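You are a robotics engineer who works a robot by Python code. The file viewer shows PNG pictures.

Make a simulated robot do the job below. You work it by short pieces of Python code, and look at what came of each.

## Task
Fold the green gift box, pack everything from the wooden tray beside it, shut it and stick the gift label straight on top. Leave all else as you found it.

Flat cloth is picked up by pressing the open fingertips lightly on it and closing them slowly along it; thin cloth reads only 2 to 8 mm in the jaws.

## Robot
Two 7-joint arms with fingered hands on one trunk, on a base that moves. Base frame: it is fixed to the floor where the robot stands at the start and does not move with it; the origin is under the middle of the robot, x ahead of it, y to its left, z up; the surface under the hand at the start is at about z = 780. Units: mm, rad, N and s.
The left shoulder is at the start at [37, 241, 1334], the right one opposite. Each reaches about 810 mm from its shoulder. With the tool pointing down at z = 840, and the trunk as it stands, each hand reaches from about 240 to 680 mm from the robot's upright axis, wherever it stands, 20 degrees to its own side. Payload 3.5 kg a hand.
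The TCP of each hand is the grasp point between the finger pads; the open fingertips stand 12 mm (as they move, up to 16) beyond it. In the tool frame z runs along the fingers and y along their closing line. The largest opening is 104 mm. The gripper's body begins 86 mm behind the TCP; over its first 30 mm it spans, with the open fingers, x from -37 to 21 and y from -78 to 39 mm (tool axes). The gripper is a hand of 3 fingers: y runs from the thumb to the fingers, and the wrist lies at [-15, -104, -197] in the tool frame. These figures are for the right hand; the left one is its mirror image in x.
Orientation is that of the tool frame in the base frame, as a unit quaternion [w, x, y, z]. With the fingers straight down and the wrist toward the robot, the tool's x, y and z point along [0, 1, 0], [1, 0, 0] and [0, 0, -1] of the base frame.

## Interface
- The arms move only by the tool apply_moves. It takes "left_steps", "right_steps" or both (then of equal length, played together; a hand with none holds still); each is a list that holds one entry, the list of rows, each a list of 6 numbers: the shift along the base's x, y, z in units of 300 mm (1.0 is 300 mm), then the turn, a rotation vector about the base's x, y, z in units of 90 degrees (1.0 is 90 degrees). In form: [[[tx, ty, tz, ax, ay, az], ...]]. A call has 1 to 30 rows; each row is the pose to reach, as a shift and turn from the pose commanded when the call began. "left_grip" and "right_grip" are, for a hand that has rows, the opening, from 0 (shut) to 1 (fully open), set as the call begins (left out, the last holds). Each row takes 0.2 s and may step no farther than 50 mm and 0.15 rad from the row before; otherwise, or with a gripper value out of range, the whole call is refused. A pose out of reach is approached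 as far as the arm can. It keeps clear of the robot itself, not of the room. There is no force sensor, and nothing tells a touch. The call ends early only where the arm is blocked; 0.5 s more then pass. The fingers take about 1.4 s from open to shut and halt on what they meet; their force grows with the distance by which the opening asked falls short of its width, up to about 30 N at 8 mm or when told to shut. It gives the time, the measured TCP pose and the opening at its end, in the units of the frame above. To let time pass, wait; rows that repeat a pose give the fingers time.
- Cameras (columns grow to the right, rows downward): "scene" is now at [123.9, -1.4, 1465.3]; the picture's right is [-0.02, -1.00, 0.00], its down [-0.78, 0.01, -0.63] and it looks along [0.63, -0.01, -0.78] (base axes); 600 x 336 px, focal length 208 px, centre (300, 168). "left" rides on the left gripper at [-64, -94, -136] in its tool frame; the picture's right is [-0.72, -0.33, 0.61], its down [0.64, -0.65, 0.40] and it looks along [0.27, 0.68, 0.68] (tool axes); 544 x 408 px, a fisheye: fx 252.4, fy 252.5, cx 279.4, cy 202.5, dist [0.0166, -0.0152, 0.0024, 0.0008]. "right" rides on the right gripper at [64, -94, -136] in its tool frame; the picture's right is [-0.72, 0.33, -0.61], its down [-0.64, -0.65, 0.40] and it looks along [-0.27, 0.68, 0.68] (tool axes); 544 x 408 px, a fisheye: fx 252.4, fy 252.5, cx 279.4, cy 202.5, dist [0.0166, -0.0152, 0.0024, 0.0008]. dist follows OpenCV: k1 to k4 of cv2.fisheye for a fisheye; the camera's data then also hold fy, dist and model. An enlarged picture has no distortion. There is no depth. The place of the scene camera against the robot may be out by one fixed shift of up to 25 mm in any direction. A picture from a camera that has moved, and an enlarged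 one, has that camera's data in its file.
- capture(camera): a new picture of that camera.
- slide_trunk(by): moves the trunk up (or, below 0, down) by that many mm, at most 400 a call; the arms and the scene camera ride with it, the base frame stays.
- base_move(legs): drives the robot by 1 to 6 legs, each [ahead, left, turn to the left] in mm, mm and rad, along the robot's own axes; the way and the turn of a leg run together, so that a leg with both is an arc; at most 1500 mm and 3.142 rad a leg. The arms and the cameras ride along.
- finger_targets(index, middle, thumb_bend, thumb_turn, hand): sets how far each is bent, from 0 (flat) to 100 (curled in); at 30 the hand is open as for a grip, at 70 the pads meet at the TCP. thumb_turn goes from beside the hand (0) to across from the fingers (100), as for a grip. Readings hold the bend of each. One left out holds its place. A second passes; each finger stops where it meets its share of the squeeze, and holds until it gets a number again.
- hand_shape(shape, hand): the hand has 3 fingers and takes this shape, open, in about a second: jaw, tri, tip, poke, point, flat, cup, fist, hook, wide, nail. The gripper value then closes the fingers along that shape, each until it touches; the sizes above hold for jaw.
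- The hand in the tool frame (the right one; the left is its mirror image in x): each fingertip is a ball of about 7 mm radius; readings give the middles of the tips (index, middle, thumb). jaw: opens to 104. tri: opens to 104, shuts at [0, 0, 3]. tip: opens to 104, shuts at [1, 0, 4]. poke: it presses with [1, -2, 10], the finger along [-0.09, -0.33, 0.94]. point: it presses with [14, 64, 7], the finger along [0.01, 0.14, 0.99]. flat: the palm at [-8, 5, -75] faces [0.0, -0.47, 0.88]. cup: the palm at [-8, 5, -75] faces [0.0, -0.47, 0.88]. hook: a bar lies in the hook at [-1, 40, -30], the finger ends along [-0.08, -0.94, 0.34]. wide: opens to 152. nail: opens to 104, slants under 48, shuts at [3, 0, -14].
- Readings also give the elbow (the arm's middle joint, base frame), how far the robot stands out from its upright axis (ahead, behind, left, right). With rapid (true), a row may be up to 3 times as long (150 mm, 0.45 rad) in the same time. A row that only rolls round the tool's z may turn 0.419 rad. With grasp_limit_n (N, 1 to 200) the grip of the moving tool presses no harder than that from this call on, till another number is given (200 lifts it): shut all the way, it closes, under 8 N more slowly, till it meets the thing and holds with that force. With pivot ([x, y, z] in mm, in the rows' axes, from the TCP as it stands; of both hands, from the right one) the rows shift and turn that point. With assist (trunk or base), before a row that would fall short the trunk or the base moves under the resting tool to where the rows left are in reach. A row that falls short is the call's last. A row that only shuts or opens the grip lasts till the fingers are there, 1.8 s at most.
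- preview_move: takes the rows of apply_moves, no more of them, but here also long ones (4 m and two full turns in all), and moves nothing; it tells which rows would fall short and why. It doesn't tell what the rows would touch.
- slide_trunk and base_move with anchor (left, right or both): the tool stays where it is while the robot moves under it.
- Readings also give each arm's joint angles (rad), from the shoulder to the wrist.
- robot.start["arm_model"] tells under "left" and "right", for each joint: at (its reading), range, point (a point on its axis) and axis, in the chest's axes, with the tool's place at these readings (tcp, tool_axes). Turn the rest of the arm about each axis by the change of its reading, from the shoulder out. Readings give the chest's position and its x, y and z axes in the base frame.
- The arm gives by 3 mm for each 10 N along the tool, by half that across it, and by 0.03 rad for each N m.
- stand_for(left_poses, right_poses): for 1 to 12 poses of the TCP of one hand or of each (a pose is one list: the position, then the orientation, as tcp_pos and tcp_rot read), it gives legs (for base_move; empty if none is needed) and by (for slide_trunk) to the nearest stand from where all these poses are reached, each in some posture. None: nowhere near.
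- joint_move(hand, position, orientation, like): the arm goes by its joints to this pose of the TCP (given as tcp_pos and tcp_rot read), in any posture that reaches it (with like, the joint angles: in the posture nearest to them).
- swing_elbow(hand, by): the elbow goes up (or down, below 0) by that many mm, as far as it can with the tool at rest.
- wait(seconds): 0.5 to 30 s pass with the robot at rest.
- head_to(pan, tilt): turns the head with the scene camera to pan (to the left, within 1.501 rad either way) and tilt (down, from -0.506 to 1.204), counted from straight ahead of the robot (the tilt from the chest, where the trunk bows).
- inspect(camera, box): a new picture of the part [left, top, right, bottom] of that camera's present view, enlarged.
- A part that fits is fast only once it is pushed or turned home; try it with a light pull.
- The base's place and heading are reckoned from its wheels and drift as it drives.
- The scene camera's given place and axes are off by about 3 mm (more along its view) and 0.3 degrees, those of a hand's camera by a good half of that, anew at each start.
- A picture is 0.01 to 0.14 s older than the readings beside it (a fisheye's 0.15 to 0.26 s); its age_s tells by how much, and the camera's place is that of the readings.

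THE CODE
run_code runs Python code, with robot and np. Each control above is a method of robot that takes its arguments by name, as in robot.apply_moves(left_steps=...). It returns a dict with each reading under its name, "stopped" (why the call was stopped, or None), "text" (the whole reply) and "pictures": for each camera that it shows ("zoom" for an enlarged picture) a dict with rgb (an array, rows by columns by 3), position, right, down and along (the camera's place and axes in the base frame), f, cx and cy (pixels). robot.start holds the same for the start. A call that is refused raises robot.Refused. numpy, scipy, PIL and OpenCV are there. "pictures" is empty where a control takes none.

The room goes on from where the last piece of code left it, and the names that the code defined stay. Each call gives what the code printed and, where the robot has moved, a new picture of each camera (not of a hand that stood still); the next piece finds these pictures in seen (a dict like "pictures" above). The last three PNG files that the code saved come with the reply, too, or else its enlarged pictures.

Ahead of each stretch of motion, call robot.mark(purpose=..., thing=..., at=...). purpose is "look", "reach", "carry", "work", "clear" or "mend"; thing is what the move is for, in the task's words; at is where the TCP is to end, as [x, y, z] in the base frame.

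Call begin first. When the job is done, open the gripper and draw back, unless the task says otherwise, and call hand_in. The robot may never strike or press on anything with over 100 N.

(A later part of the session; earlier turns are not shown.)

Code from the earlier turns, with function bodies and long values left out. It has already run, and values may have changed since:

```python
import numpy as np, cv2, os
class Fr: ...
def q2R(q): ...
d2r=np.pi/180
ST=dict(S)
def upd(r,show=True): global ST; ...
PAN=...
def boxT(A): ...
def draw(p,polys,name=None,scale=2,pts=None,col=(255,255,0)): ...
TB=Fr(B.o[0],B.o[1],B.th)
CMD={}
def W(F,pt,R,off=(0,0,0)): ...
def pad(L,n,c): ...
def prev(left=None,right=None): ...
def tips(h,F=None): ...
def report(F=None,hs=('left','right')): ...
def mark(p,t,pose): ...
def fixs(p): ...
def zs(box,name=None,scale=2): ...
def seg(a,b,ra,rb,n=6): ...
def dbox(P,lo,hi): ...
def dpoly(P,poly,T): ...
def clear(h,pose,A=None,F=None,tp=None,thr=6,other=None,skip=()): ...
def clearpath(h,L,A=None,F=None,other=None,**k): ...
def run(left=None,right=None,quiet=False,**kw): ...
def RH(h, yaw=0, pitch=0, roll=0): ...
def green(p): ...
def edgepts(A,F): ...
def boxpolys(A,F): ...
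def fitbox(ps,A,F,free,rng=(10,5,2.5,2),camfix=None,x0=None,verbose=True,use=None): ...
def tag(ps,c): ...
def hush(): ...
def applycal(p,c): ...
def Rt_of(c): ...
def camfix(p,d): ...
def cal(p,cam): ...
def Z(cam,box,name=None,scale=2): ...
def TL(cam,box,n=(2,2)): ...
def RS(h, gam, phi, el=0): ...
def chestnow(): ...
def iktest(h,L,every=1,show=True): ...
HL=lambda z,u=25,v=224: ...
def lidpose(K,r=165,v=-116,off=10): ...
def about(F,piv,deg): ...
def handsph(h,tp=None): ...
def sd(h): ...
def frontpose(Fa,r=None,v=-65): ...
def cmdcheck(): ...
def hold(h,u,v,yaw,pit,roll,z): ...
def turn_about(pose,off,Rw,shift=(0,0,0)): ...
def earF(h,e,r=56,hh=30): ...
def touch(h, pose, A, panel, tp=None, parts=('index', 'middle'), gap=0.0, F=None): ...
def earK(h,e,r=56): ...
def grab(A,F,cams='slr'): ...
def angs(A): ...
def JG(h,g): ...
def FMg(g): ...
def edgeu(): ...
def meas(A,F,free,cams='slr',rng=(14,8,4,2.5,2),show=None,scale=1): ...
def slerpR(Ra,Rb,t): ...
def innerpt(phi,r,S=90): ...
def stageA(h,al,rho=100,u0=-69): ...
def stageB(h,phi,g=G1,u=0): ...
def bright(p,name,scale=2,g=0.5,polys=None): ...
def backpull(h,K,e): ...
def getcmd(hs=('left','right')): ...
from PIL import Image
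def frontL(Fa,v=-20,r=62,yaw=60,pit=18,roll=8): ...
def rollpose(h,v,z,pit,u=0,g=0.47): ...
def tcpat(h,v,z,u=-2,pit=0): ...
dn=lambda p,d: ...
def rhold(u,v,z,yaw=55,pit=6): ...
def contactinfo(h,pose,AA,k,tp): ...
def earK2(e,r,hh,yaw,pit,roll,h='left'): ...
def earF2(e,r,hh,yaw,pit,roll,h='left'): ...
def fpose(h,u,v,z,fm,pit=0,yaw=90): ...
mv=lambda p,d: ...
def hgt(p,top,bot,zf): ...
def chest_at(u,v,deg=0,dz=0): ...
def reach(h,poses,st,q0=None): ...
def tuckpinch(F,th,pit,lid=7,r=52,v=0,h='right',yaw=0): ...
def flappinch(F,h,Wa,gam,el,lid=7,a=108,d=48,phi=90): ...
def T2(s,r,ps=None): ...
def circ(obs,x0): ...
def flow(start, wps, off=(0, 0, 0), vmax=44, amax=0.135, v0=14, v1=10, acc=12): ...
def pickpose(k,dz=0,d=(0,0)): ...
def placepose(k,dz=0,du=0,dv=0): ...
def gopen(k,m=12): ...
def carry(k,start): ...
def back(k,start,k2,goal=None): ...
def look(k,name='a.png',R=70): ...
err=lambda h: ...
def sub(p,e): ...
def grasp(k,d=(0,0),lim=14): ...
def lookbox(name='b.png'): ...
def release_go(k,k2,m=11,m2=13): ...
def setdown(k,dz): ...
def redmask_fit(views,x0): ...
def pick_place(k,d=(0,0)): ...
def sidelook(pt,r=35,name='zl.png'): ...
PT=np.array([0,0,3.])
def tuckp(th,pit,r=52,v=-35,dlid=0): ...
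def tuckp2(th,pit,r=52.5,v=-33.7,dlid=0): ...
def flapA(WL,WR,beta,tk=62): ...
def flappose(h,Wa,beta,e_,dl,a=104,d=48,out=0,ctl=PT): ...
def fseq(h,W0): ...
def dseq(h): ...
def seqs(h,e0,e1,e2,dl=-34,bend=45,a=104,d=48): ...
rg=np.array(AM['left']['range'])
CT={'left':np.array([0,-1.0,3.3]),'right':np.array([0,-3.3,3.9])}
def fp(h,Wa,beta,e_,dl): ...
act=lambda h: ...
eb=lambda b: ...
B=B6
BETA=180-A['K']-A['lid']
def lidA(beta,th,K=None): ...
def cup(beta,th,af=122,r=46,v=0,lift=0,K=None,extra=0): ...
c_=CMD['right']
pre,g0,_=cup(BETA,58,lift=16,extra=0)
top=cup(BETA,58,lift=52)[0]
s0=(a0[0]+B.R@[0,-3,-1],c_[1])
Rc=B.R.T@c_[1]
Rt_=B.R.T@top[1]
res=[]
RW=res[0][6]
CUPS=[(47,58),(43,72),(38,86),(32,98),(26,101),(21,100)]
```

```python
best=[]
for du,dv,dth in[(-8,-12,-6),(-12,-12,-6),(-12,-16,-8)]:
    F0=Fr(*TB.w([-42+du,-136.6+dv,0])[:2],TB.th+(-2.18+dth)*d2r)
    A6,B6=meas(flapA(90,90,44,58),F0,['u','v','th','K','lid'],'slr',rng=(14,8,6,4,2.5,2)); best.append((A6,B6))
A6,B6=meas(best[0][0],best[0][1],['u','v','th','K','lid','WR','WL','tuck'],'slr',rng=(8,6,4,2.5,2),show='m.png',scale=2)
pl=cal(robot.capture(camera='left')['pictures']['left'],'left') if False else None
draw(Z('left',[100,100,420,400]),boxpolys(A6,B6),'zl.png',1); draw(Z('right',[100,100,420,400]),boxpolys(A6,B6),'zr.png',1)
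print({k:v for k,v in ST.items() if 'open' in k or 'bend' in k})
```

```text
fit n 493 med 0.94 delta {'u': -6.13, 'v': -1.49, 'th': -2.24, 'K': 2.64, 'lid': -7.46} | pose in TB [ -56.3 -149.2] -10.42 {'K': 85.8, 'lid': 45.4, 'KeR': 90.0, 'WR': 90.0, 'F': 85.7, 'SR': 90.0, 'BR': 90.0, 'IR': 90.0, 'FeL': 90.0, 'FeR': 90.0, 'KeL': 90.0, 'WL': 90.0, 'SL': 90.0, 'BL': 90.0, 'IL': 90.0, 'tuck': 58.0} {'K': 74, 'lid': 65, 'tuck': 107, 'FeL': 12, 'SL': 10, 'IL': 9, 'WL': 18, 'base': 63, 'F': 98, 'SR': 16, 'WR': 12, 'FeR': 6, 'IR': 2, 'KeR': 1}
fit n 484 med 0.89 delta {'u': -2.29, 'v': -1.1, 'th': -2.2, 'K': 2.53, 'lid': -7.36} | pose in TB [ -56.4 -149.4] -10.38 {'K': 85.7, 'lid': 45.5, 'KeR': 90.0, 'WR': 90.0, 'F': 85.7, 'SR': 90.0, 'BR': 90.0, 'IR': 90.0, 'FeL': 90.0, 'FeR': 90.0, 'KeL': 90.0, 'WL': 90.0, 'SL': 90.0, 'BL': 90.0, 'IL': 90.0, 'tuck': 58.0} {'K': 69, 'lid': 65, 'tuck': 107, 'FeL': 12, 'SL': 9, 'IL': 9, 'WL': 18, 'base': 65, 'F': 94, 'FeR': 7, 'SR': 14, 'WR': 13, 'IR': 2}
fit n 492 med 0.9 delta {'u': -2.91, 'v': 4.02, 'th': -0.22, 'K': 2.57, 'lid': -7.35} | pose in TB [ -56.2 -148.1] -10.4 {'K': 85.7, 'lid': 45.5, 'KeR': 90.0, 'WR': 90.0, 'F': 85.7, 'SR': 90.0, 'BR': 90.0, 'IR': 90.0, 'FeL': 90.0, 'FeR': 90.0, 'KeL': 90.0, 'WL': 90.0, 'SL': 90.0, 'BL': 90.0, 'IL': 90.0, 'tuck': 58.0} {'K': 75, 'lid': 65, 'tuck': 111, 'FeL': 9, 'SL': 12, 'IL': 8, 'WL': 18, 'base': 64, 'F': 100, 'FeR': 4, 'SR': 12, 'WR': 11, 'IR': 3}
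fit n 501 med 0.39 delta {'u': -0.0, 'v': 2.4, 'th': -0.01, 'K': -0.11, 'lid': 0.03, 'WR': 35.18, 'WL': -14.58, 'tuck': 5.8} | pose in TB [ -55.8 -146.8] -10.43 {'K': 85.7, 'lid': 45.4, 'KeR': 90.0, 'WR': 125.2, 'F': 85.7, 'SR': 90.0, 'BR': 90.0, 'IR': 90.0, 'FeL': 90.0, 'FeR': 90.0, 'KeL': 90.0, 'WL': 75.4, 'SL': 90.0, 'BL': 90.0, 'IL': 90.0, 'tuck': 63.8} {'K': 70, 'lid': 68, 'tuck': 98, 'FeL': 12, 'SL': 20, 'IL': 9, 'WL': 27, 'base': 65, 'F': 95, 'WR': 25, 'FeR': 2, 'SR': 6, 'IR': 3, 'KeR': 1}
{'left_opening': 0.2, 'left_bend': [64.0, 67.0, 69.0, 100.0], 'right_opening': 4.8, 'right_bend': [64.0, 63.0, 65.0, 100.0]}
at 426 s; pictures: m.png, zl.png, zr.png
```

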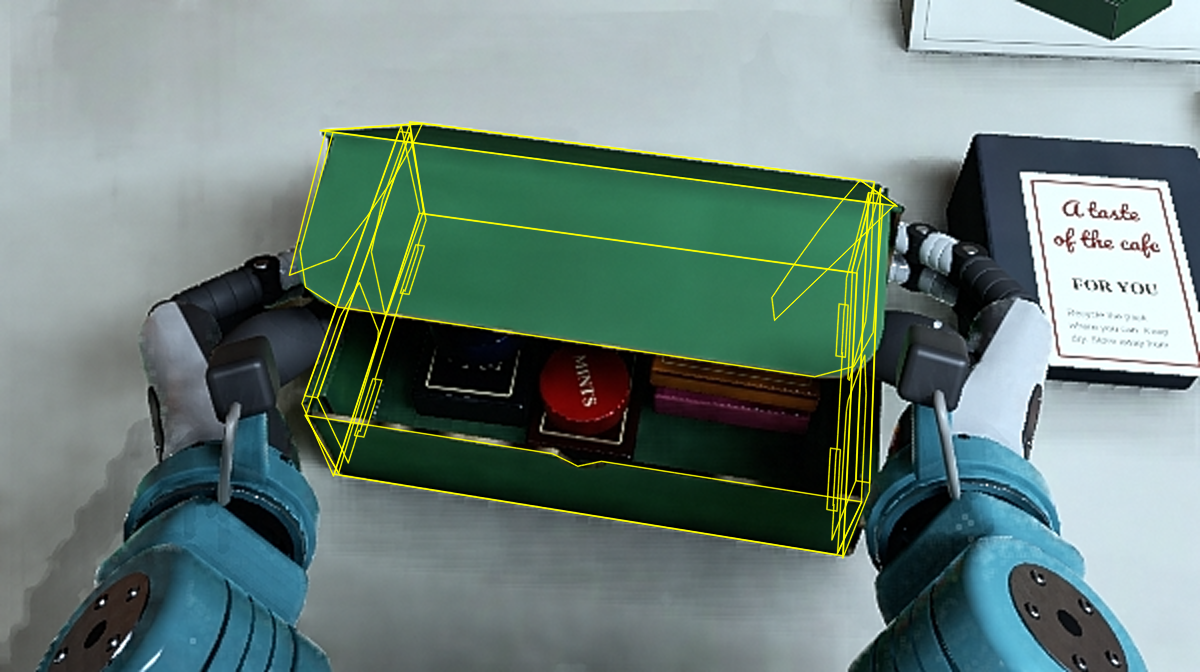

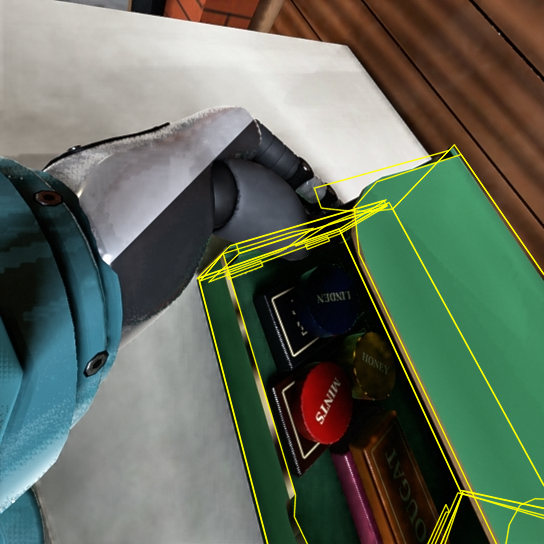

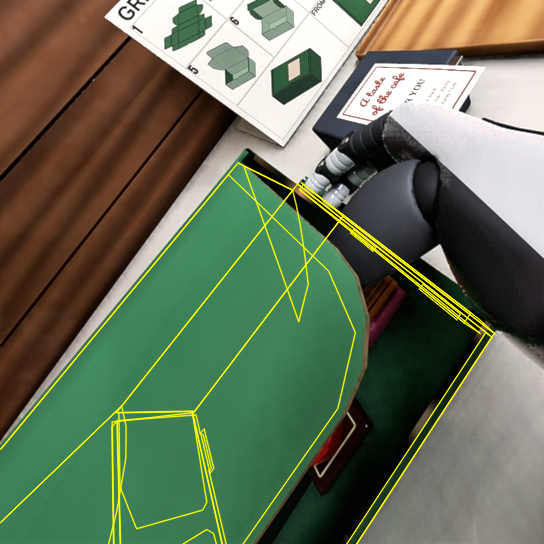

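```python
r=robot.capture(camera='right'); print(r['text'])
F0=Fr(*TB.w([-56,-150,0])[:2],TB.th-10.4*d2r)
A6,B6=meas(flapA(90,90,48.5,62,) if False else dict(flapA(90,90,48.5,62),K=85.7,lid=45.4),F0,['u','v','th','K','lid','tuck'],'slr',rng=(6,4,2.5,2))
bright(Z('right',[220,160,340,280]),'zr.png',1.3,0.5); bright(Z('left',[240,190,340,290]),'zl.png',1.3,0.5); bright(Z('scene',[325,165,375,245]),'zs.png',1.3,0.5)
```

```text
taken
fit n 484 med 0.41 delta {'u': -0.48, 'v': 2.78, 'th': 0.01, 'K': -0.08, 'lid': 0.08, 'tuck': 1.75} | pose in TB [ -56.  -147.2] -10.39 {'K': 85.6, 'lid': 45.5, 'KeR': 90.0, 'WR': 90.0, 'F': 85.7, 'SR': 90.0, 'BR': 90.0, 'IR': 90.0, 'FeL': 90.0, 'FeR': 90.0, 'KeL': 90.0, 'WL': 90.0, 'SL': 90.0, 'BL': 90.0, 'IL': 90.0, 'tuck': 63.8} {'K': 66, 'lid': 72, 'tuck': 98, 'FeL': 6, 'SL': 20, 'IL': 8, 'WL': 20, 'base': 65, 'F': 103, 'SR': 9, 'WR': 10, 'FeR': 2, 'IR': 3, 'KeR': 2}
at 426 s; pictures: zr.png, zl.png, zs.png
```

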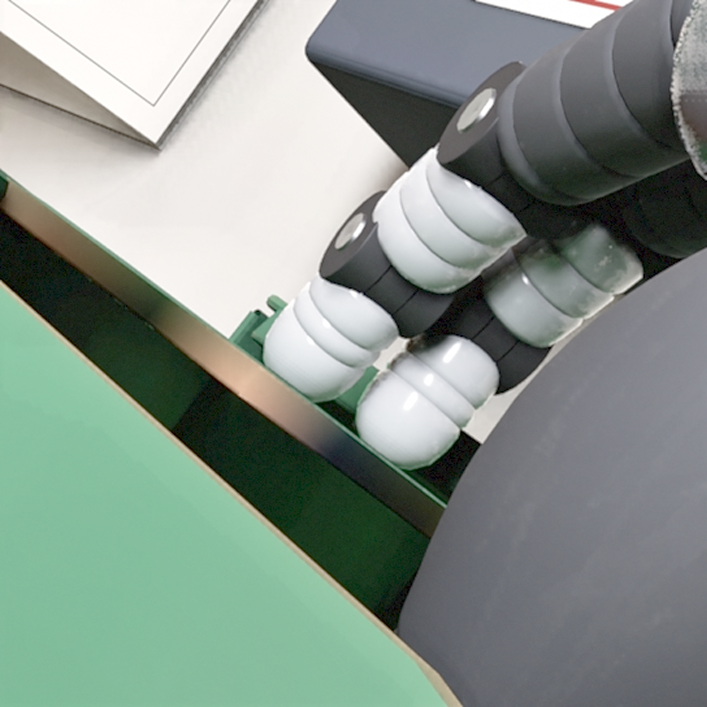

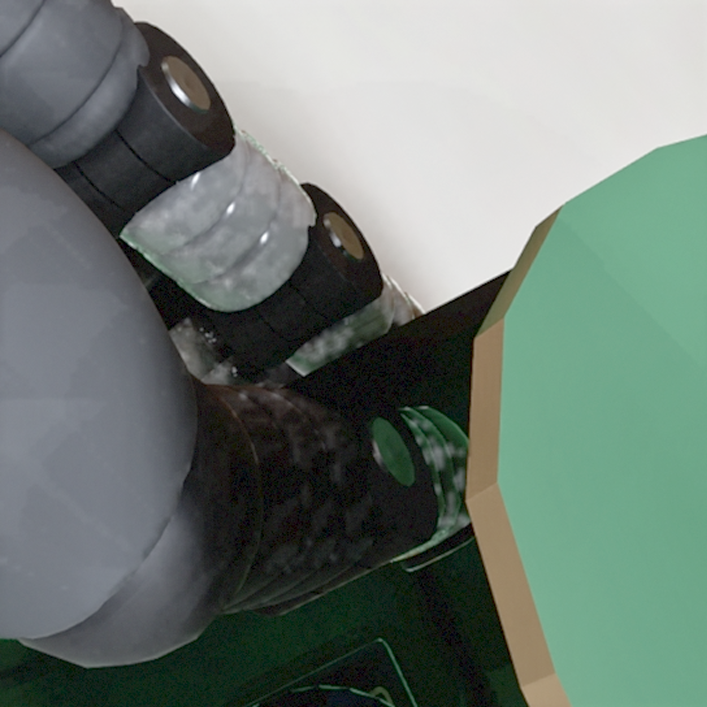

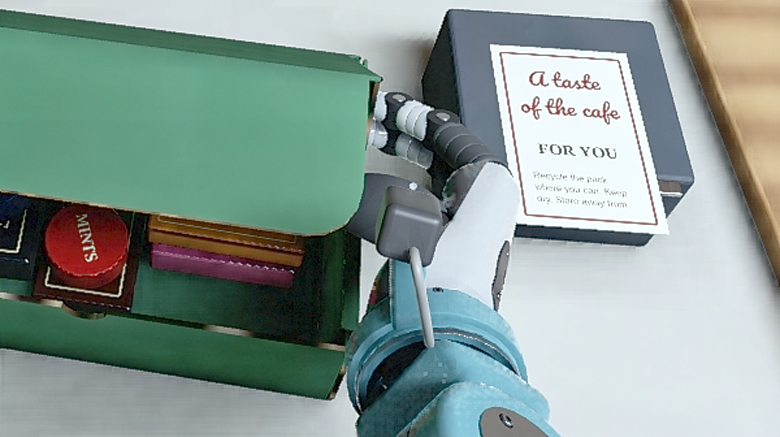

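```python
Bold=B; B=B6; A=angs(A6); BETA=180-A['K']-A['lid']
r=upd(robot.wait(seconds=0.5),False); print(r['text']); report()
for h in CT:
    k='W'+sd(h); Ti=np.linalg.inv(boxT(dict(A,WL=90,WR=90))[k]); print(h,[(Ti@np.r_[t,1])[:3].round(1) for t in tips(h,B)])
print(PAN['WR'],PAN['tuck'],PAN['lid'])
```

```text
time: 426.5
left_tcp_pos: [643.0, 261.6, 894.3]
left_tcp_rot: [0.512, 0.151, 0.798, -0.279]
left_opening: 0.1
left_shape: jaw
left_bend: [68.0, 69.0, 70.0, 100.0]
left_fingertips: [[-4.9, 5.4, 5.8], [9.9, 9.1, 4.0], [-1.7, -8.5, 3.8]]
left_joint angles: [-0.075, 0.29, -0.637, 2.115, -0.749, -1.044, 2.587]
left_elbow: [243.9, 498.0, 940.6]
right_tcp_pos: [612.4, 35.1, 901.1]
right_tcp_rot: [-0.215, 0.814, 0.045, 0.537]
right_opening: 39.0
right_shape: jaw
right_bend: [55.0, 54.0, 54.0, 100.0]
right_fingertips: [[6.3, 26.2, 3.0], [-10.6, 26.5, 4.8], [-0.6, -27.1, 3.5]]
right_joint angles: [0.042, 0.353, -0.81, 2.131, -0.761, -1.241, 2.705]
right_elbow: [209.1, -140.2, 942.1]
trunk travel left (down, up): [-330.0, 424.0]
robot x, y, heading: [185.1, 189.2, -0.105]
stands out: [471.0, 240.0, 378.0, 395.0]
chest position: [220.6, 185.4, 1236.1]
chest axes: [[0.9887, -0.1071, -0.1047], [0.1077, 0.9942, 0.0002], [0.104, -0.0115, 0.9945]]
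head pan, tilt: [-0.016, 0.89]
left tcp [-26.4 116.5 114.3] err [ 1.6  2.9 -1.5] 0.02 tips [[-17.8, 120.1, 115.3], [-24.3, 121.7, 101.4], [-24.8, 107.6, 117.1]] open 0.1 bend [68.0, 69.0, 70.0, 100.0] q [-0.08, 0.29, -0.64, 2.12, -0.75, -1.04, 2.59] elbow [-476.  231.  161.]
right tcp [   7.8 -109.5  121.1] err [-0.5 -2.6  0.6] 0.013 tips [[27.0, -128.3, 117.8], [20.9, -126.8, 102.0], [-4.8, -86.1, 127.6]] open 39.0 bend [55.0, 54.0, 54.0, 100.0] q [0.04, 0.35, -0.81, 2.13, -0.76, -1.24, 2.7] elbow [-330. -391.  162.]
left [array([256.8, 173.4,  -1.3]), array([250.6, 187.4,  -2.9]), array([262.8, 177.5,  11.2])]
right [array([ 229.3, -137.9,   -9.5]), array([ 221.4, -152.9,   -8. ]), array([ 257.5, -155.5,   32.7])]
[(161, -117.5), (313, -117.5), (289, -187), (229, -187), (200, -168), (178, -149), (166, -132)] [(320, -112), (320, 112), (372, 112), (386, 106), (392, 92), (392, -92), (386, -106), (372, -112)] [(160, -117.5), (160, 117.5), (320, 117.5), (320, -117.5)]
at 427 s; pictures: scene
```

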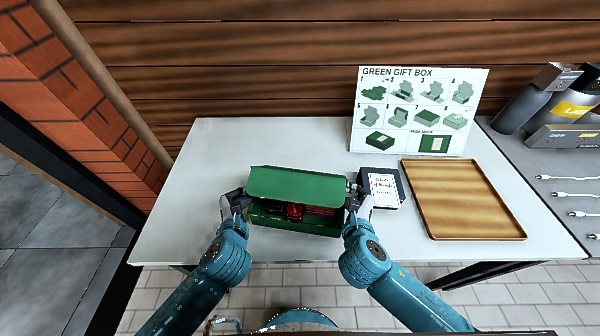

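```python
print(BETA,A['tuck']); TH0=A['tuck']
c_=CMD['right']; Lact=(np.array(ST['left_tcp_pos']),q2R(ST['left_tcp_rot']))
pre,g0,_=cup(BETA,TH0,lift=16); top=cup(BETA,TH0,lift=50)[0]; print(g0,B.l(pre[0]),B.l(top[0]))
Rc=B.R.T@c_[1]; Rt_=B.R.T@top[1]; res=[]; AA=lidA(BETA,TH0)
print('now',clear('right',c_,AA,B,tp=JG('right',0.38),thr=14))
for yv in(25,45):
  for pv in(-5,15):
    for t1 in(0.25,0.45):
      for (uu,vv,zz) in[(-55,-190,150),(-40,-200,160)]:
       for du in(-62,-70):
        Rv=RH('right',yv,pv,0)
        wps=[(c_[0]+B.R@[du,-13,2],c_[1],14),W(B,[uu,vv,zz],slerpR(Rc,Rv,t1))+(30,),W(B,[-18,-178,235],slerpR(Rc,Rv,0.9))+(35,),W(B,B.l(top[0])+[0,-40,4],slerpR(Rv,Rt_,0.8))+(20,),top+(14,),pre]
        L=flow(c_,wps,PT,v0=14,v1=10); o=iktest('right',L,show=False); Q=np.array([x[0] for x in o]); m=np.minimum(Q-rg[:,0],rg[:,1]-Q).min(0)
        cl=min([d for p in L[2:-1] for d in clear('right',p,AA,B,tp=JG('right',0.38),thr=12).values()]+[12])
        res.append((round(max(x[1] for x in o),1),round(Q[:,3].max(),2),round(m.min(),2),cl,len(L),(yv,pv,t1,uu,du),L))
res.sort(key=lambda r:(r[0]>1,r[3]<5,r[1]))
for r in res[:10]: print(r[:6])
RW=res[0][6]
for i,p in enumerate(RW[:10]): print(i,B.l(p[0]).round(),clear('right',p,AA,B,tp=JG('right',0.38),thr=14))
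clearpath('right',RW[10:],AA,B,tp=JG('right',g0),thr=14,other=(Lact,JG('left',0)))
prev(right=RW+[cup(BETA,TH0)[0]])
```

```text
48.9020632429144 63.75401188852003
0.6323866099799595 [-19.6  -0.  205.5] [-11.1  -0.  238.5]
now {'index/WR': -0.5, 'middle/SR': 12.7, 'middle/BR': 12.0, 'middle/IR': 12.7, 'middle/WR': -1.3, 'thumb/WR': -9.9}
(26.7, np.float64(2.48), np.float64(0.03), 12, 21, (25, -5, 0.25, -55, -62))
(26.6, np.float64(2.48), np.float64(0.03), 12, 21, (25, -5, 0.25, -55, -70))
(23.7, np.float64(2.48), np.float64(0.03), 9.6, 21, (25, -5, 0.25, -40, -62))
(23.8, np.float64(2.48), np.float64(0.03), 12, 21, (25, -5, 0.25, -40, -70))
(22.0, np.float64(2.48), np.float64(0.03), 12, 21, (25, -5, 0.45, -55, -62))
(22.1, np.float64(2.48), np.float64(0.03), 12, 21, (25, -5, 0.45, -55, -70))
(18.4, np.float64(2.48), np.float64(0.03), 11.0, 21, (25, -5, 0.45, -40, -62))
(18.6, np.float64(2.48), np.float64(0.03), 12, 21, (25, -5, 0.45, -40, -70))
(34.6, np.float64(2.48), np.float64(0.03), 12, 21, (25, 15, 0.25, -55, -62))
(34.6, np.float64(2.48), np.float64(0.03), 12, 21, (25, 15, 0.25, -55, -70))
0 [ -11. -111.  121.] {'index/WR': 3.4, 'middle/SR': 13.1, 'middle/BR': 12.6, 'middle/WR': 2.6, 'thumb/WR': -0.2}
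1 [ -40. -117.  122.] {'index/WR': 9.7, 'middle/WR': 8.9, 'thumb/WR': 12.5}
2 [ -54. -136.  129.] {'thumb/WR': 12.6}
3 [ -54. -155.  136.] {}
4 [ -54. -171.  144.] {}
5 [ -53. -180.  152.] {}
6 [ -50. -185.  160.] {}
7 [ -47. -187.  169.] {}
8 [ -43. -186.  177.] {}
9 [ -39. -185.  186.] {}
right clearance {'index/lid': (13.1, 10), 'middle/lid': (12.7, 10)}
22 rows; right hand would fall short: row 6, 7, 8, 9, 10, 11, 12, 13, 14, 15, 16, 17, 18, 19 (row 6: joint 4 at its end (1 is at the shoulder); short by 6.0 mm and 0.052 rad; another posture of the arm reaches the last pose; with assist the robot looks for a place from which the rows are in reach)
right fingertips at the last pose, as now bent (base frame): [[638.0, 148.0, 961.0], [634.0, 131.0, 961.0], [586.0, 156.0, 975.0]]
at 427 s; pictures: scene
```

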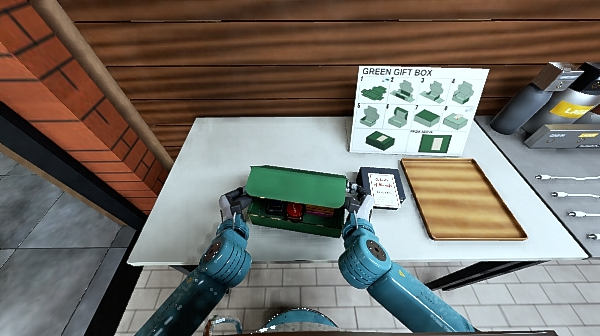

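```python
res=[]
for yv in(45,60,75):
  for pv in(-5,15):
    for t1 in(0.45,0.6):
      for (uu,vv,zz) in[(-40,-205,150),(-25,-210,160)]:
       for u3 in(-10,20):
        Rv=RH('right',yv,pv,0)
        wps=[(c_[0]+B.R@[-62,-13,2],c_[1],14),W(B,[uu,vv,zz],slerpR(Rc,Rv,t1))+(30,),W(B,[u3,-180,235],slerpR(Rc,Rv,0.9))+(35,),W(B,B.l(top[0])+[6,-40,6],slerpR(Rv,Rt_,0.8))+(20,),top+(14,),pre]
        L=flow(c_,wps,PT,v0=14,v1=10); o=iktest('right',L,show=False); Q=np.array([x[0] for x in o]); m=np.minimum(Q-rg[:,0],rg[:,1]-Q).min(0)
        cl=min([d for p in L[2:-1] for d in clear('right',p,AA,B,tp=JG('right',0.38),thr=12).values()]+[12])
        res.append((round(max(x[1] for x in o),1),round(Q[:,3].max(),2),round(m.min(),2),cl,len(L),(yv,pv,t1,uu,u3),L))
res.sort(key=lambda r:(r[0]>1,r[3]<5,r[1]))
for r in res[:14]: print(r[:6])
RW=res[0][6]
for i,p in enumerate(RW[:12]): print(i,B.l(p[0]).round(),clear('right',p,AA,B,tp=JG('right',0.38),thr=14))
clearpath('right',RW[10:],AA,B,tp=JG('right',g0),thr=14,other=(Lact,JG('left',0)))
prev(right=RW+[cup(BETA,TH0)[0]])
```

```text
(0.0, np.float64(2.33), np.float64(0.18), 12, 28, (75, 15, 0.6, -40, -10))
(0.0, np.float64(2.33), np.float64(0.18), 12, 29, (75, 15, 0.6, -40, 20))
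(0.0, np.float64(2.34), np.float64(0.18), 9.6, 28, (75, 15, 0.6, -25, -10))
(0.0, np.float64(2.34), np.float64(0.18), 9.6, 28, (75, 15, 0.6, -25, 20))
(0.0, np.float64(2.35), np.float64(0.17), 11.3, 28, (75, 15, 0.45, -40, -10))
(0.0, np.float64(2.35), np.float64(0.17), 11.3, 28, (75, 15, 0.45, -40, 20))
(0.0, np.float64(2.35), np.float64(0.16), 8.2, 28, (75, 15, 0.45, -25, -10))
(0.0, np.float64(2.35), np.float64(0.16), 8.2, 28, (75, 15, 0.45, -25, 20))
(0.0, np.float64(2.38), np.float64(0.13), 11.8, 26, (60, 15, 0.6, -40, 20))
(0.0, np.float64(2.38), np.float64(0.13), 9.0, 26, (60, 15, 0.6, -25, 20))
(0.0, np.float64(2.39), np.float64(0.12), 12, 29, (75, -5, 0.6, -40, -10))
(0.0, np.float64(2.39), np.float64(0.12), 12, 29, (75, -5, 0.6, -40, 20))
(0.0, np.float64(2.39), np.float64(0.12), 10.1, 28, (75, -5, 0.6, -25, -10))
(0.0, np.float64(2.39), np.float64(0.12), 10.3, 29, (75, -5, 0.6, -25, 20))
0 [ -11. -111.  121.] {'index/WR': 3.6, 'middle/SR': 13.1, 'middle/BR': 12.6, 'middle/WR': 2.7, 'thumb/WR': 0.2}
1 [ -42. -118.  122.] {'index/WR': 10.2, 'middle/WR': 9.7, 'thumb/WR': 13.7}
2 [ -52. -128.  125.] {}
3 [ -51. -136.  127.] {'thumb/WR': 12.3}
4 [ -50. -143.  130.] {'thumb/WR': 13.8}
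5 [ -49. -151.  132.] {}
6 [ -47. -159.  135.] {}
7 [ -46. -166.  137.] {}
8 [ -45. -174.  140.] {}
9 [ -44. -182.  143.] {}
10 [ -42. -188.  146.] {}
11 [ -40. -194.  151.] {}
right clearance {'index/lid': (13.1, 17), 'middle/lid': (12.7, 17)}
29 rows; every row is in reach
right fingertips at the last pose, as now bent (base frame): [[638.0, 148.0, 961.0], [634.0, 131.0, 961.0], [586.0, 156.0, 975.0]]
at 427 s; pictures: scene
```

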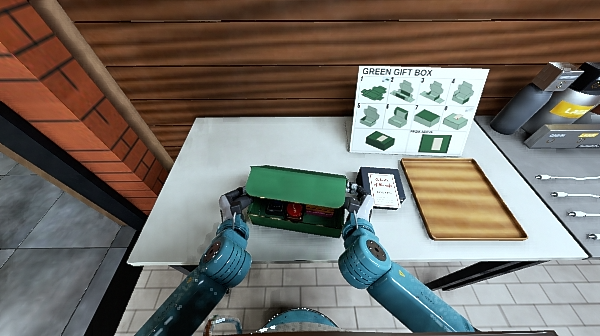

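```python
RW=[r for r in res if r[5]==(60,15,0.6,-40,20)][0][6]
for i,p in enumerate(RW[:6]): print(i,B.l(p[0]).round())
mark('clear','right side flap of the lid',RW[2])
run(right=RW[:3])
A6,B6=meas(dict(A,WL=90,WR=88),B,['u','v','th','K','lid','tuck'],'slr',rng=(14,8,6,4,2.5,2),show='m.png',scale=2)
draw(Z('right',[100,60,420,360]),boxpolys(A6,B6),'zr.png',1)
```

```text
0 [ -11. -111.  121.]
1 [ -41. -117.  122.]
2 [ -52. -128.  125.]
3 [ -51. -136.  128.]
4 [ -50. -144.  130.]
5 [ -48. -153.  133.]
right tcp [ -53.5 -129.3  126.3] err [-1.8 -1.6  1.3] 0.004 tips [[-32.3, -146.2, 125.0], [-37.9, -146.5, 109.0], [-68.7, -106.9, 130.7]] open 40.4 bend [55.0, 55.0, 55.0, 100.0] q [-0.11, 0.52, -0.88, 2.3, -0.87, -1.23, 2.71] elbow [-363. -442.  182.]
fit n 563 med 0.91 delta {'u': -4.5, 'v': -1.66, 'th': -2.91, 'K': 1.5, 'lid': -1.16, 'tuck': 7.69} | pose in TB [ -60.7 -148. ] -13.31 {'K': 87.1, 'lid': 44.3, 'KeR': 90.0, 'WR': 88.0, 'F': 85.7, 'SR': 90.0, 'BR': 90.0, 'IR': 90.0, 'FeL': 90.0, 'FeR': 90.0, 'KeL': 90.0, 'WL': 90.0, 'SL': 90.0, 'BL': 90.0, 'IL': 90.0, 'tuck': 71.4} {'K': 74, 'lid': 65, 'tuck': 98, 'FeL': 19, 'SL': 23, 'IL': 13, 'WL': 18, 'base': 90, 'F': 117, 'WR': 29, 'FeR': 4, 'KeR': 1, 'SR': 11, 'KeL': 1}
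at 428 s; pictures: scene, right, m.png, zr.png
```

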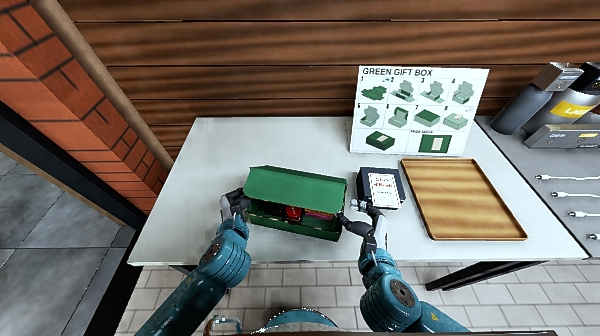

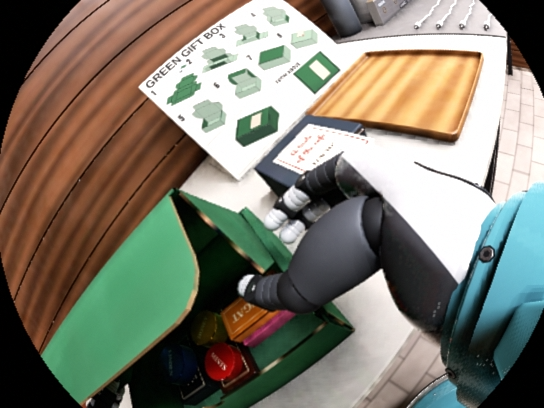

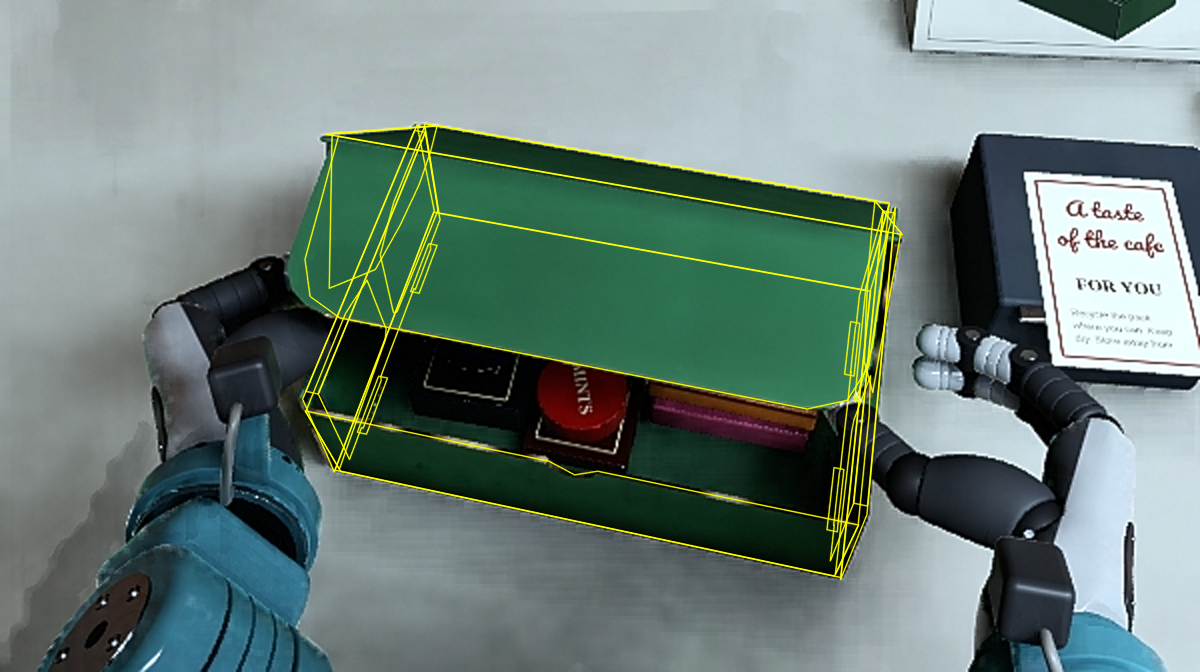

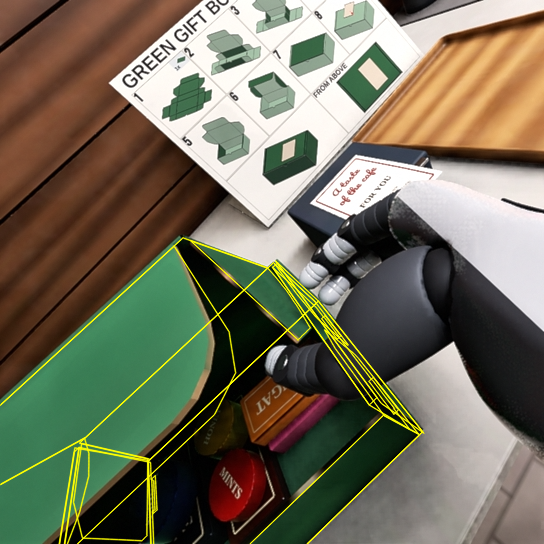

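```python
A7,B7=meas(dict(A6,tuck=58),B6,['u','v','th','K','lid','tilt','roll','z'],'slr',rng=(14,8,6,4,2.5,2))
A7,B7=meas(A7,B7,['u','v','th','K','lid','tilt','roll','z','tuck'],'slr',rng=(8,6,4,2.5,2),show='m.png',scale=2)
print(A7)
draw(Z('right',[0,140,400,408]),boxpolys(A7,B7),'zr.png',2); draw(Z('left',[140,100,544,408]),boxpolys(A7,B7),'zl.png',2)
```

```text
fit n 537 med 0.72 delta {'u': -2.79, 'v': -2.84, 'th': -0.59, 'K': 1.73, 'lid': 0.38, 'tilt': -1.18, 'roll': -1.04, 'z': 7.51} | pose in TB [ -64.1 -150.1] -13.9 {'K': 88.9, 'lid': 44.7, 'KeR': 90.0, 'WR': 88.0, 'F': 85.7, 'SR': 90.0, 'BR': 90.0, 'IR': 90.0, 'FeL': 90.0, 'FeR': 90.0, 'KeL': 90.0, 'WL': 90.0, 'SL': 90.0, 'BL': 90.0, 'IL': 90.0, 'tuck': 58.0} {'K': 56, 'lid': 79, 'tuck': 107, 'FeL': 15, 'SL': 15, 'IL': 21, 'WL': 24, 'base': 92, 'F': 88, 'WR': 21, 'FeR': 8, 'SR': 7, 'IR': 1, 'KeR': 2, 'KeL': 1}
fit n 562 med 0.71 delta {'u': 0.77, 'v': -0.49, 'th': 0.03, 'K': -0.14, 'lid': -0.37, 'tilt': 0.64, 'roll': -0.18, 'z': -1.31, 'tuck': -0.97} | pose in TB [ -63.4 -150.8] -13.87 {'K': 88.7, 'lid': 44.3, 'KeR': 90.0, 'WR': 88.0, 'F': 85.7, 'SR': 90.0, 'BR': 90.0, 'IR': 90.0, 'FeL': 90.0, 'FeR': 90.0, 'KeL': 90.0, 'WL': 90.0, 'SL': 90.0, 'BL': 90.0, 'IL': 90.0, 'tuck': 57.0} {'K': 63, 'lid': 73, 'tuck': 109, 'FeL': 13, 'SL': 20, 'IL': 19, 'WL': 24, 'base': 94, 'F': 105, 'WR': 22, 'FeR': 8, 'SR': 8, 'KeR': 3, 'KeL': 1}
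{'K': 88.70779058575768, 'lid': 44.326277569584065, 'KeR': 90.0, 'WR': 88.0, 'F': 85.69521837686693, 'SR': 90.0, 'BR': 90.0, 'IR': 90.0, 'FeL': 90.0, 'FeR': 90.0, 'KeL': 90.0, 'WL': 90.0, 'SL': 90.0, 'BL': 90.0, 'IL': 90.0, 'tuck': 57.02990268351298, 'M': array([[ 1. , -0. ,  0. , -0.1],
       [-0. ,  1. ,  0. ,  0. ],
       [-0. , -0. ,  1. ,  5.8],
       [ 0. ,  0. ,  0. ,  1. ]])}
at 428 s; pictures: m.png, zr.png, zl.png
```

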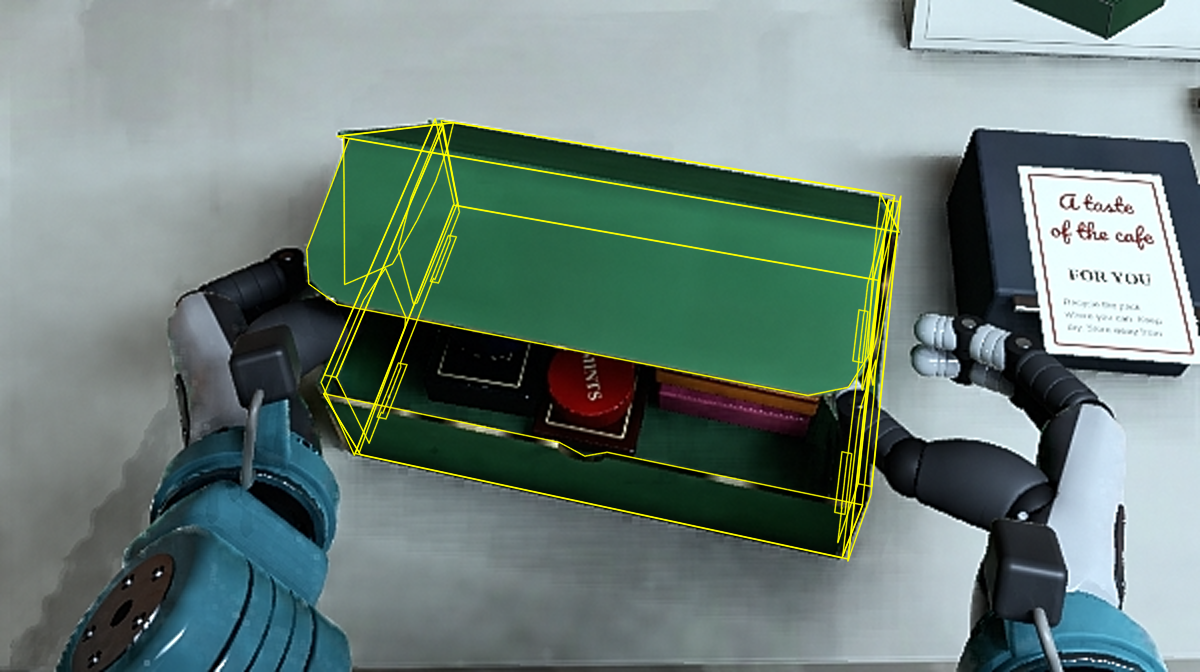

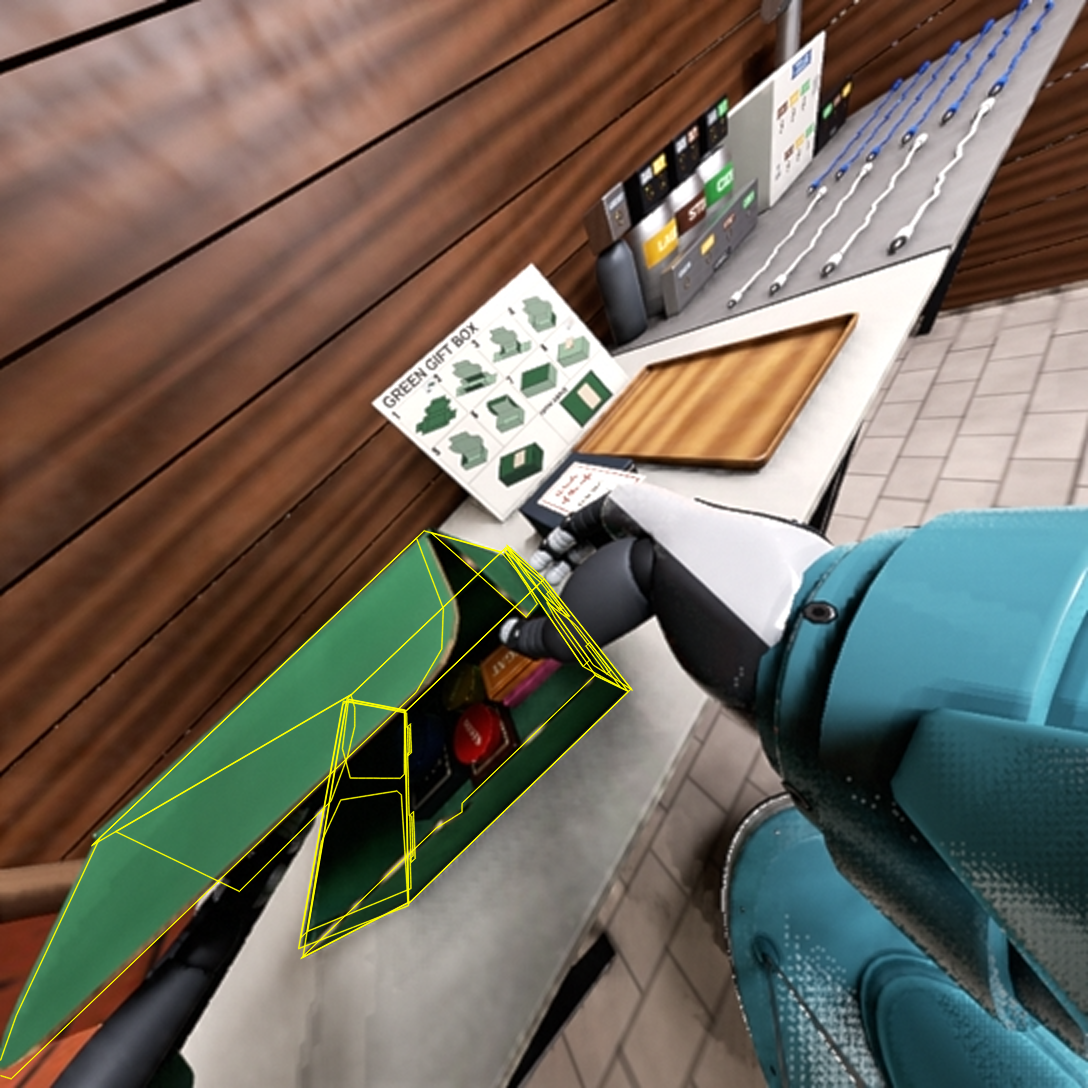

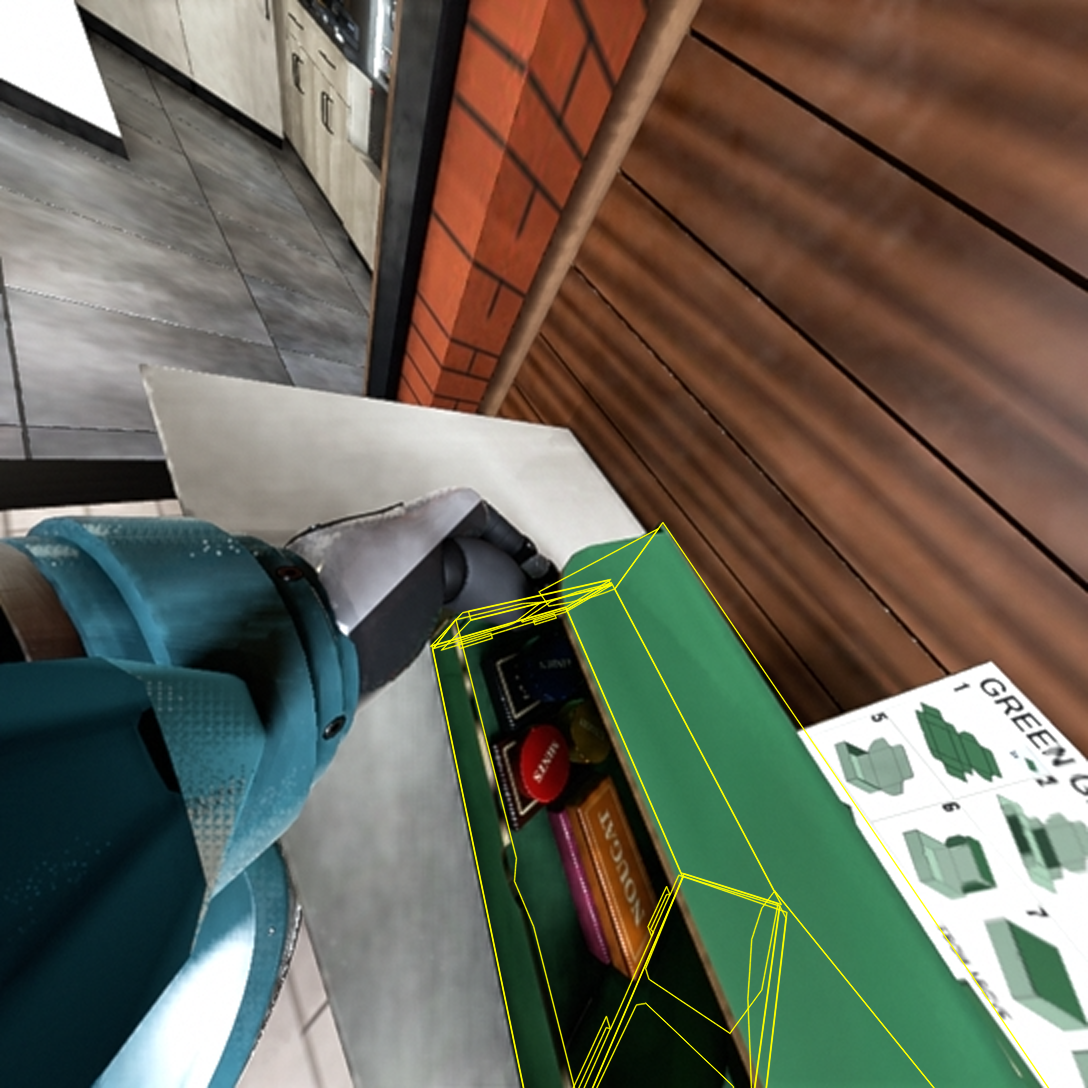

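```python
A8,B8=meas(dict(angs(A7),tuck=58),B7,['u','v','th','K','lid'],'slr',rng=(8,6,4,2.5,2),show='m.png',scale=2)
B=B8; A=angs(A8); BETA=180-A['K']-A['lid']; TH0=59; print(BETA); AA=lidA(BETA,TH0); report()
c_=CMD['right']; Lact=(np.array(ST['left_tcp_pos']),q2R(ST['left_tcp_rot']))
pre,g0,_=cup(BETA,TH0,lift=18); top=cup(BETA,TH0,lift=52)[0]; Rc=B.R.T@c_[1]; Rt_=B.R.T@top[1]; res=[]
for yv in(60,75):
  for pv in(5,15):
    for t1 in(0.45,0.6):
      for (uu,vv,zz) in[(-40,-205,150),(-30,-210,160)]:
       for u3 in(-10,20):
        Rv=RH('right',yv,pv,0)
        wps=[W(B,[uu,vv,zz],slerpR(Rc,Rv,t1))+(30,),W(B,[u3,-182,238],slerpR(Rc,Rv,0.9))+(35,),W(B,B.l(top[0])+[6,-40,6],slerpR(Rv,Rt_,0.8))+(20,),top+(14,),pre]
        L=flow(c_,wps,PT,v0=14,v1=10); o=iktest('right',L,show=False); Q=np.array([x[0] for x in o]); m=np.minimum(Q-rg[:,0],rg[:,1]-Q).min(0)
        cl=min([d for p in L[:-1] for d in clear('right',p,AA,B,tp=JG('right',g0),thr=12).values()]+[12])
        res.append((round(max(x[1] for x in o),1),round(Q[:,3].max(),2),round(m.min(),2),cl,len(L),(yv,pv,t1,uu,u3),L))
res.sort(key=lambda r:(r[0]>1,r[3]<7,r[1]))
for r in res[:20]: print(r[:6])
```

```text
fit n 542 med 0.7 delta {'u': 1.84, 'v': 1.77, 'th': 0.52, 'K': -1.85, 'lid': 1.51} | pose in TB [ -61.2 -149.5] -13.35 {'K': 86.9, 'lid': 45.8, 'KeR': 90.0, 'WR': 88.0, 'F': 85.7, 'SR': 90.0, 'BR': 90.0, 'IR': 90.0, 'FeL': 90.0, 'FeR': 90.0, 'KeL': 90.0, 'WL': 90.0, 'SL': 90.0, 'BL': 90.0, 'IL': 90.0, 'tuck': 58.0} {'K': 76, 'lid': 45, 'tuck': 85, 'FeL': 13, 'SL': 21, 'IL': 16, 'WL': 20, 'base': 94, 'F': 112, 'KeR': 8, 'WR': 30, 'FeR': 8, 'SR': 14}
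47.31055761877426
left tcp [-28.2 118.  114.4] err [ 1.   2.5 -1.4] 0.016 tips [[-19.9, 122.0, 115.4], [-27.7, 121.5, 99.6], [-26.3, 108.7, 117.6]] open 0.1 bend [68.0, 69.0, 70.0, 100.0] q [-0.08, 0.29, -0.64, 2.12, -0.74, -1.04, 2.59] elbow [-483.  210.  161.]
right tcp [ -42.2 -128.4  126.3] err [-1.7 -1.7  1.3] 0.004 tips [[-20.2, -144.1, 125.0], [-25.8, -144.7, 109.0], [-58.5, -106.9, 130.7]] open 40.4 bend [55.0, 55.0, 55.0, 100.0] q [-0.11, 0.52, -0.88, 2.3, -0.87, -1.23, 2.71] elbow [-335. -457.  182.]
(0.0, np.float64(2.36), np.float64(0.16), 12, 26, (75, 15, 0.6, -40, 20))
(0.0, np.float64(2.37), np.float64(0.15), 11.1, 25, (75, 15, 0.6, -30, 20))
(0.0, np.float64(2.38), np.float64(0.13), 12, 25, (75, 15, 0.45, -40, -10))
(0.0, np.float64(2.38), np.float64(0.14), 12, 25, (75, 15, 0.45, -40, 20))
(0.0, np.float64(2.38), np.float64(0.13), 11.7, 25, (75, 15, 0.45, -30, 20))
(0.0, np.float64(2.39), np.float64(0.12), 12, 25, (75, 5, 0.6, -40, -10))
(0.0, np.float64(2.39), np.float64(0.12), 12, 26, (75, 5, 0.6, -40, 20))
(0.0, np.float64(2.39), np.float64(0.13), 11.7, 25, (75, 15, 0.45, -30, -10))
(0.0, np.float64(2.39), np.float64(0.13), 12, 25, (75, 15, 0.6, -40, -10))
(0.0, np.float64(2.39), np.float64(0.13), 11.1, 25, (75, 15, 0.6, -30, -10))
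(0.0, np.float64(2.4), np.float64(0.12), 11.4, 25, (75, 5, 0.6, -30, -10))
(0.0, np.float64(2.4), np.float64(0.12), 11.4, 26, (75, 5, 0.6, -30, 20))
(0.0, np.float64(2.41), np.float64(0.1), 12, 25, (75, 5, 0.45, -40, -10))
(0.0, np.float64(2.41), np.float64(0.11), 12, 25, (75, 5, 0.45, -40, 20))
(0.0, np.float64(2.41), np.float64(0.1), 11.9, 25, (75, 5, 0.45, -30, -10))
(0.0, np.float64(2.41), np.float64(0.1), 11.9, 25, (75, 5, 0.45, -30, 20))
(0.0, np.float64(2.43), np.float64(0.08), 12, 23, (60, 15, 0.6, -40, 20))
(0.0, np.float64(2.43), np.float64(0.08), 10.8, 23, (60, 15, 0.6, -30, 20))
(0.0, np.float64(2.45), np.float64(0.06), 12, 23, (60, 5, 0.6, -40, 20))
(0.0, np.float64(2.45), np.float64(0.06), 11.1, 23, (60, 5, 0.6, -30, 20))
at 428 s; pictures: m.png
```

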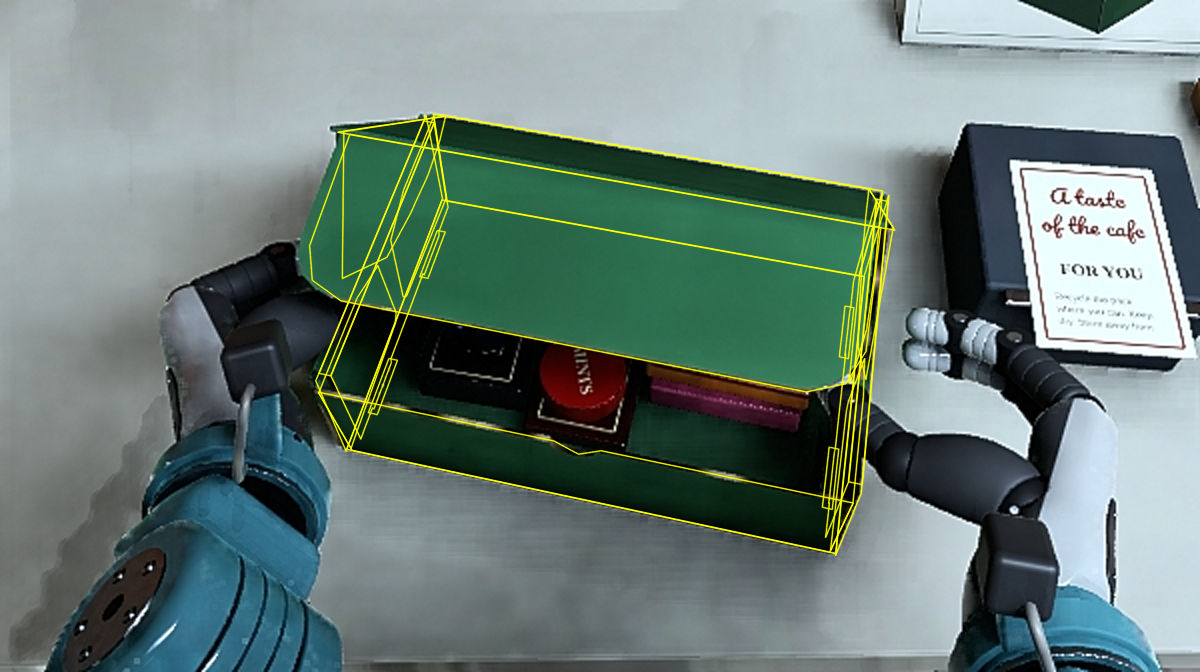

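```python
pre=cup(BETA,TH0,lift=22)[0]; Rv=RH('right',72,15,0)
wps=[W(B,[-42,-205,150],slerpR(Rc,Rv,0.55))+(30,),W(B,[15,-182,238],slerpR(Rc,Rv,0.9))+(35,),W(B,B.l(top[0])+[6,-40,8],slerpR(Rv,Rt_,0.8))+(20,),top+(14,),pre]
RW=flow(c_,wps,PT,v0=14,v1=10); clearpath('right',RW,AA,B,tp=JG('right',g0),thr=14,other=(Lact,JG('left',0)))
r=prev(right=RW)
if 'every row is in reach' in r['text']:
    mark('reach','lid of the green gift box',pre); run(right=RW,right_grip=float(g0))
    A6,B6=meas(A,B,['u','v','th','K','lid','tuck'],'slr',rng=(8,6,4,2.5,2),show='m.png',scale=2)
    draw(Z('right',[100,60,460,360]),boxpolys(A6,B6),'zr.png',1); draw(Z('left',[200,60,544,400]),boxpolys(A6,B6),'zl.png',1)
```

```text
right clearance {'thumb/WR': (12.9, 1)}
25 rows; every row is in reach
right fingertips at the last pose, as now bent (base frame): [[634.0, 145.0, 980.0], [629.0, 129.0, 980.0], [583.0, 157.0, 996.0]]
right tcp [-21.5  -1.  212.4] err [ 0.8 -1.   2.3] 0.004 tips [[16.5, 5.2, 198.1], [17.4, -12.3, 197.1], [-62.1, -1.0, 220.7]] open 65.3 bend [45.0, 44.0, 45.0, 99.0] q [1.53, 0.22, -1.5, 1.83, 1.08, -1.74, 1.79] elbow [ -28. -292.  410.]
fit n 464 med 0.93 delta {'u': -1.05, 'v': 1.9, 'th': -0.37, 'K': 1.11, 'lid': -1.04, 'tuck': -1.52} | pose in TB [ -61.8 -147.4] -13.72 {'K': 88.0, 'lid': 44.8, 'KeR': 90.0, 'WR': 88.0, 'F': 85.7, 'SR': 90.0, 'BR': 90.0, 'IR': 90.0, 'FeL': 90.0, 'FeR': 90.0, 'KeL': 90.0, 'WL': 90.0, 'SL': 90.0, 'BL': 90.0, 'IL': 90.0, 'tuck': 56.5} {'K': 59, 'lid': 39, 'tuck': 122, 'FeL': 17, 'SL': 16, 'IL': 6, 'WL': 29, 'base': 67, 'F': 94, 'FeR': 3, 'SR': 7, 'IR': 2, 'WR': 3}
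at 433 s; pictures: scene, right, m.png, zr.png, zl.png
```

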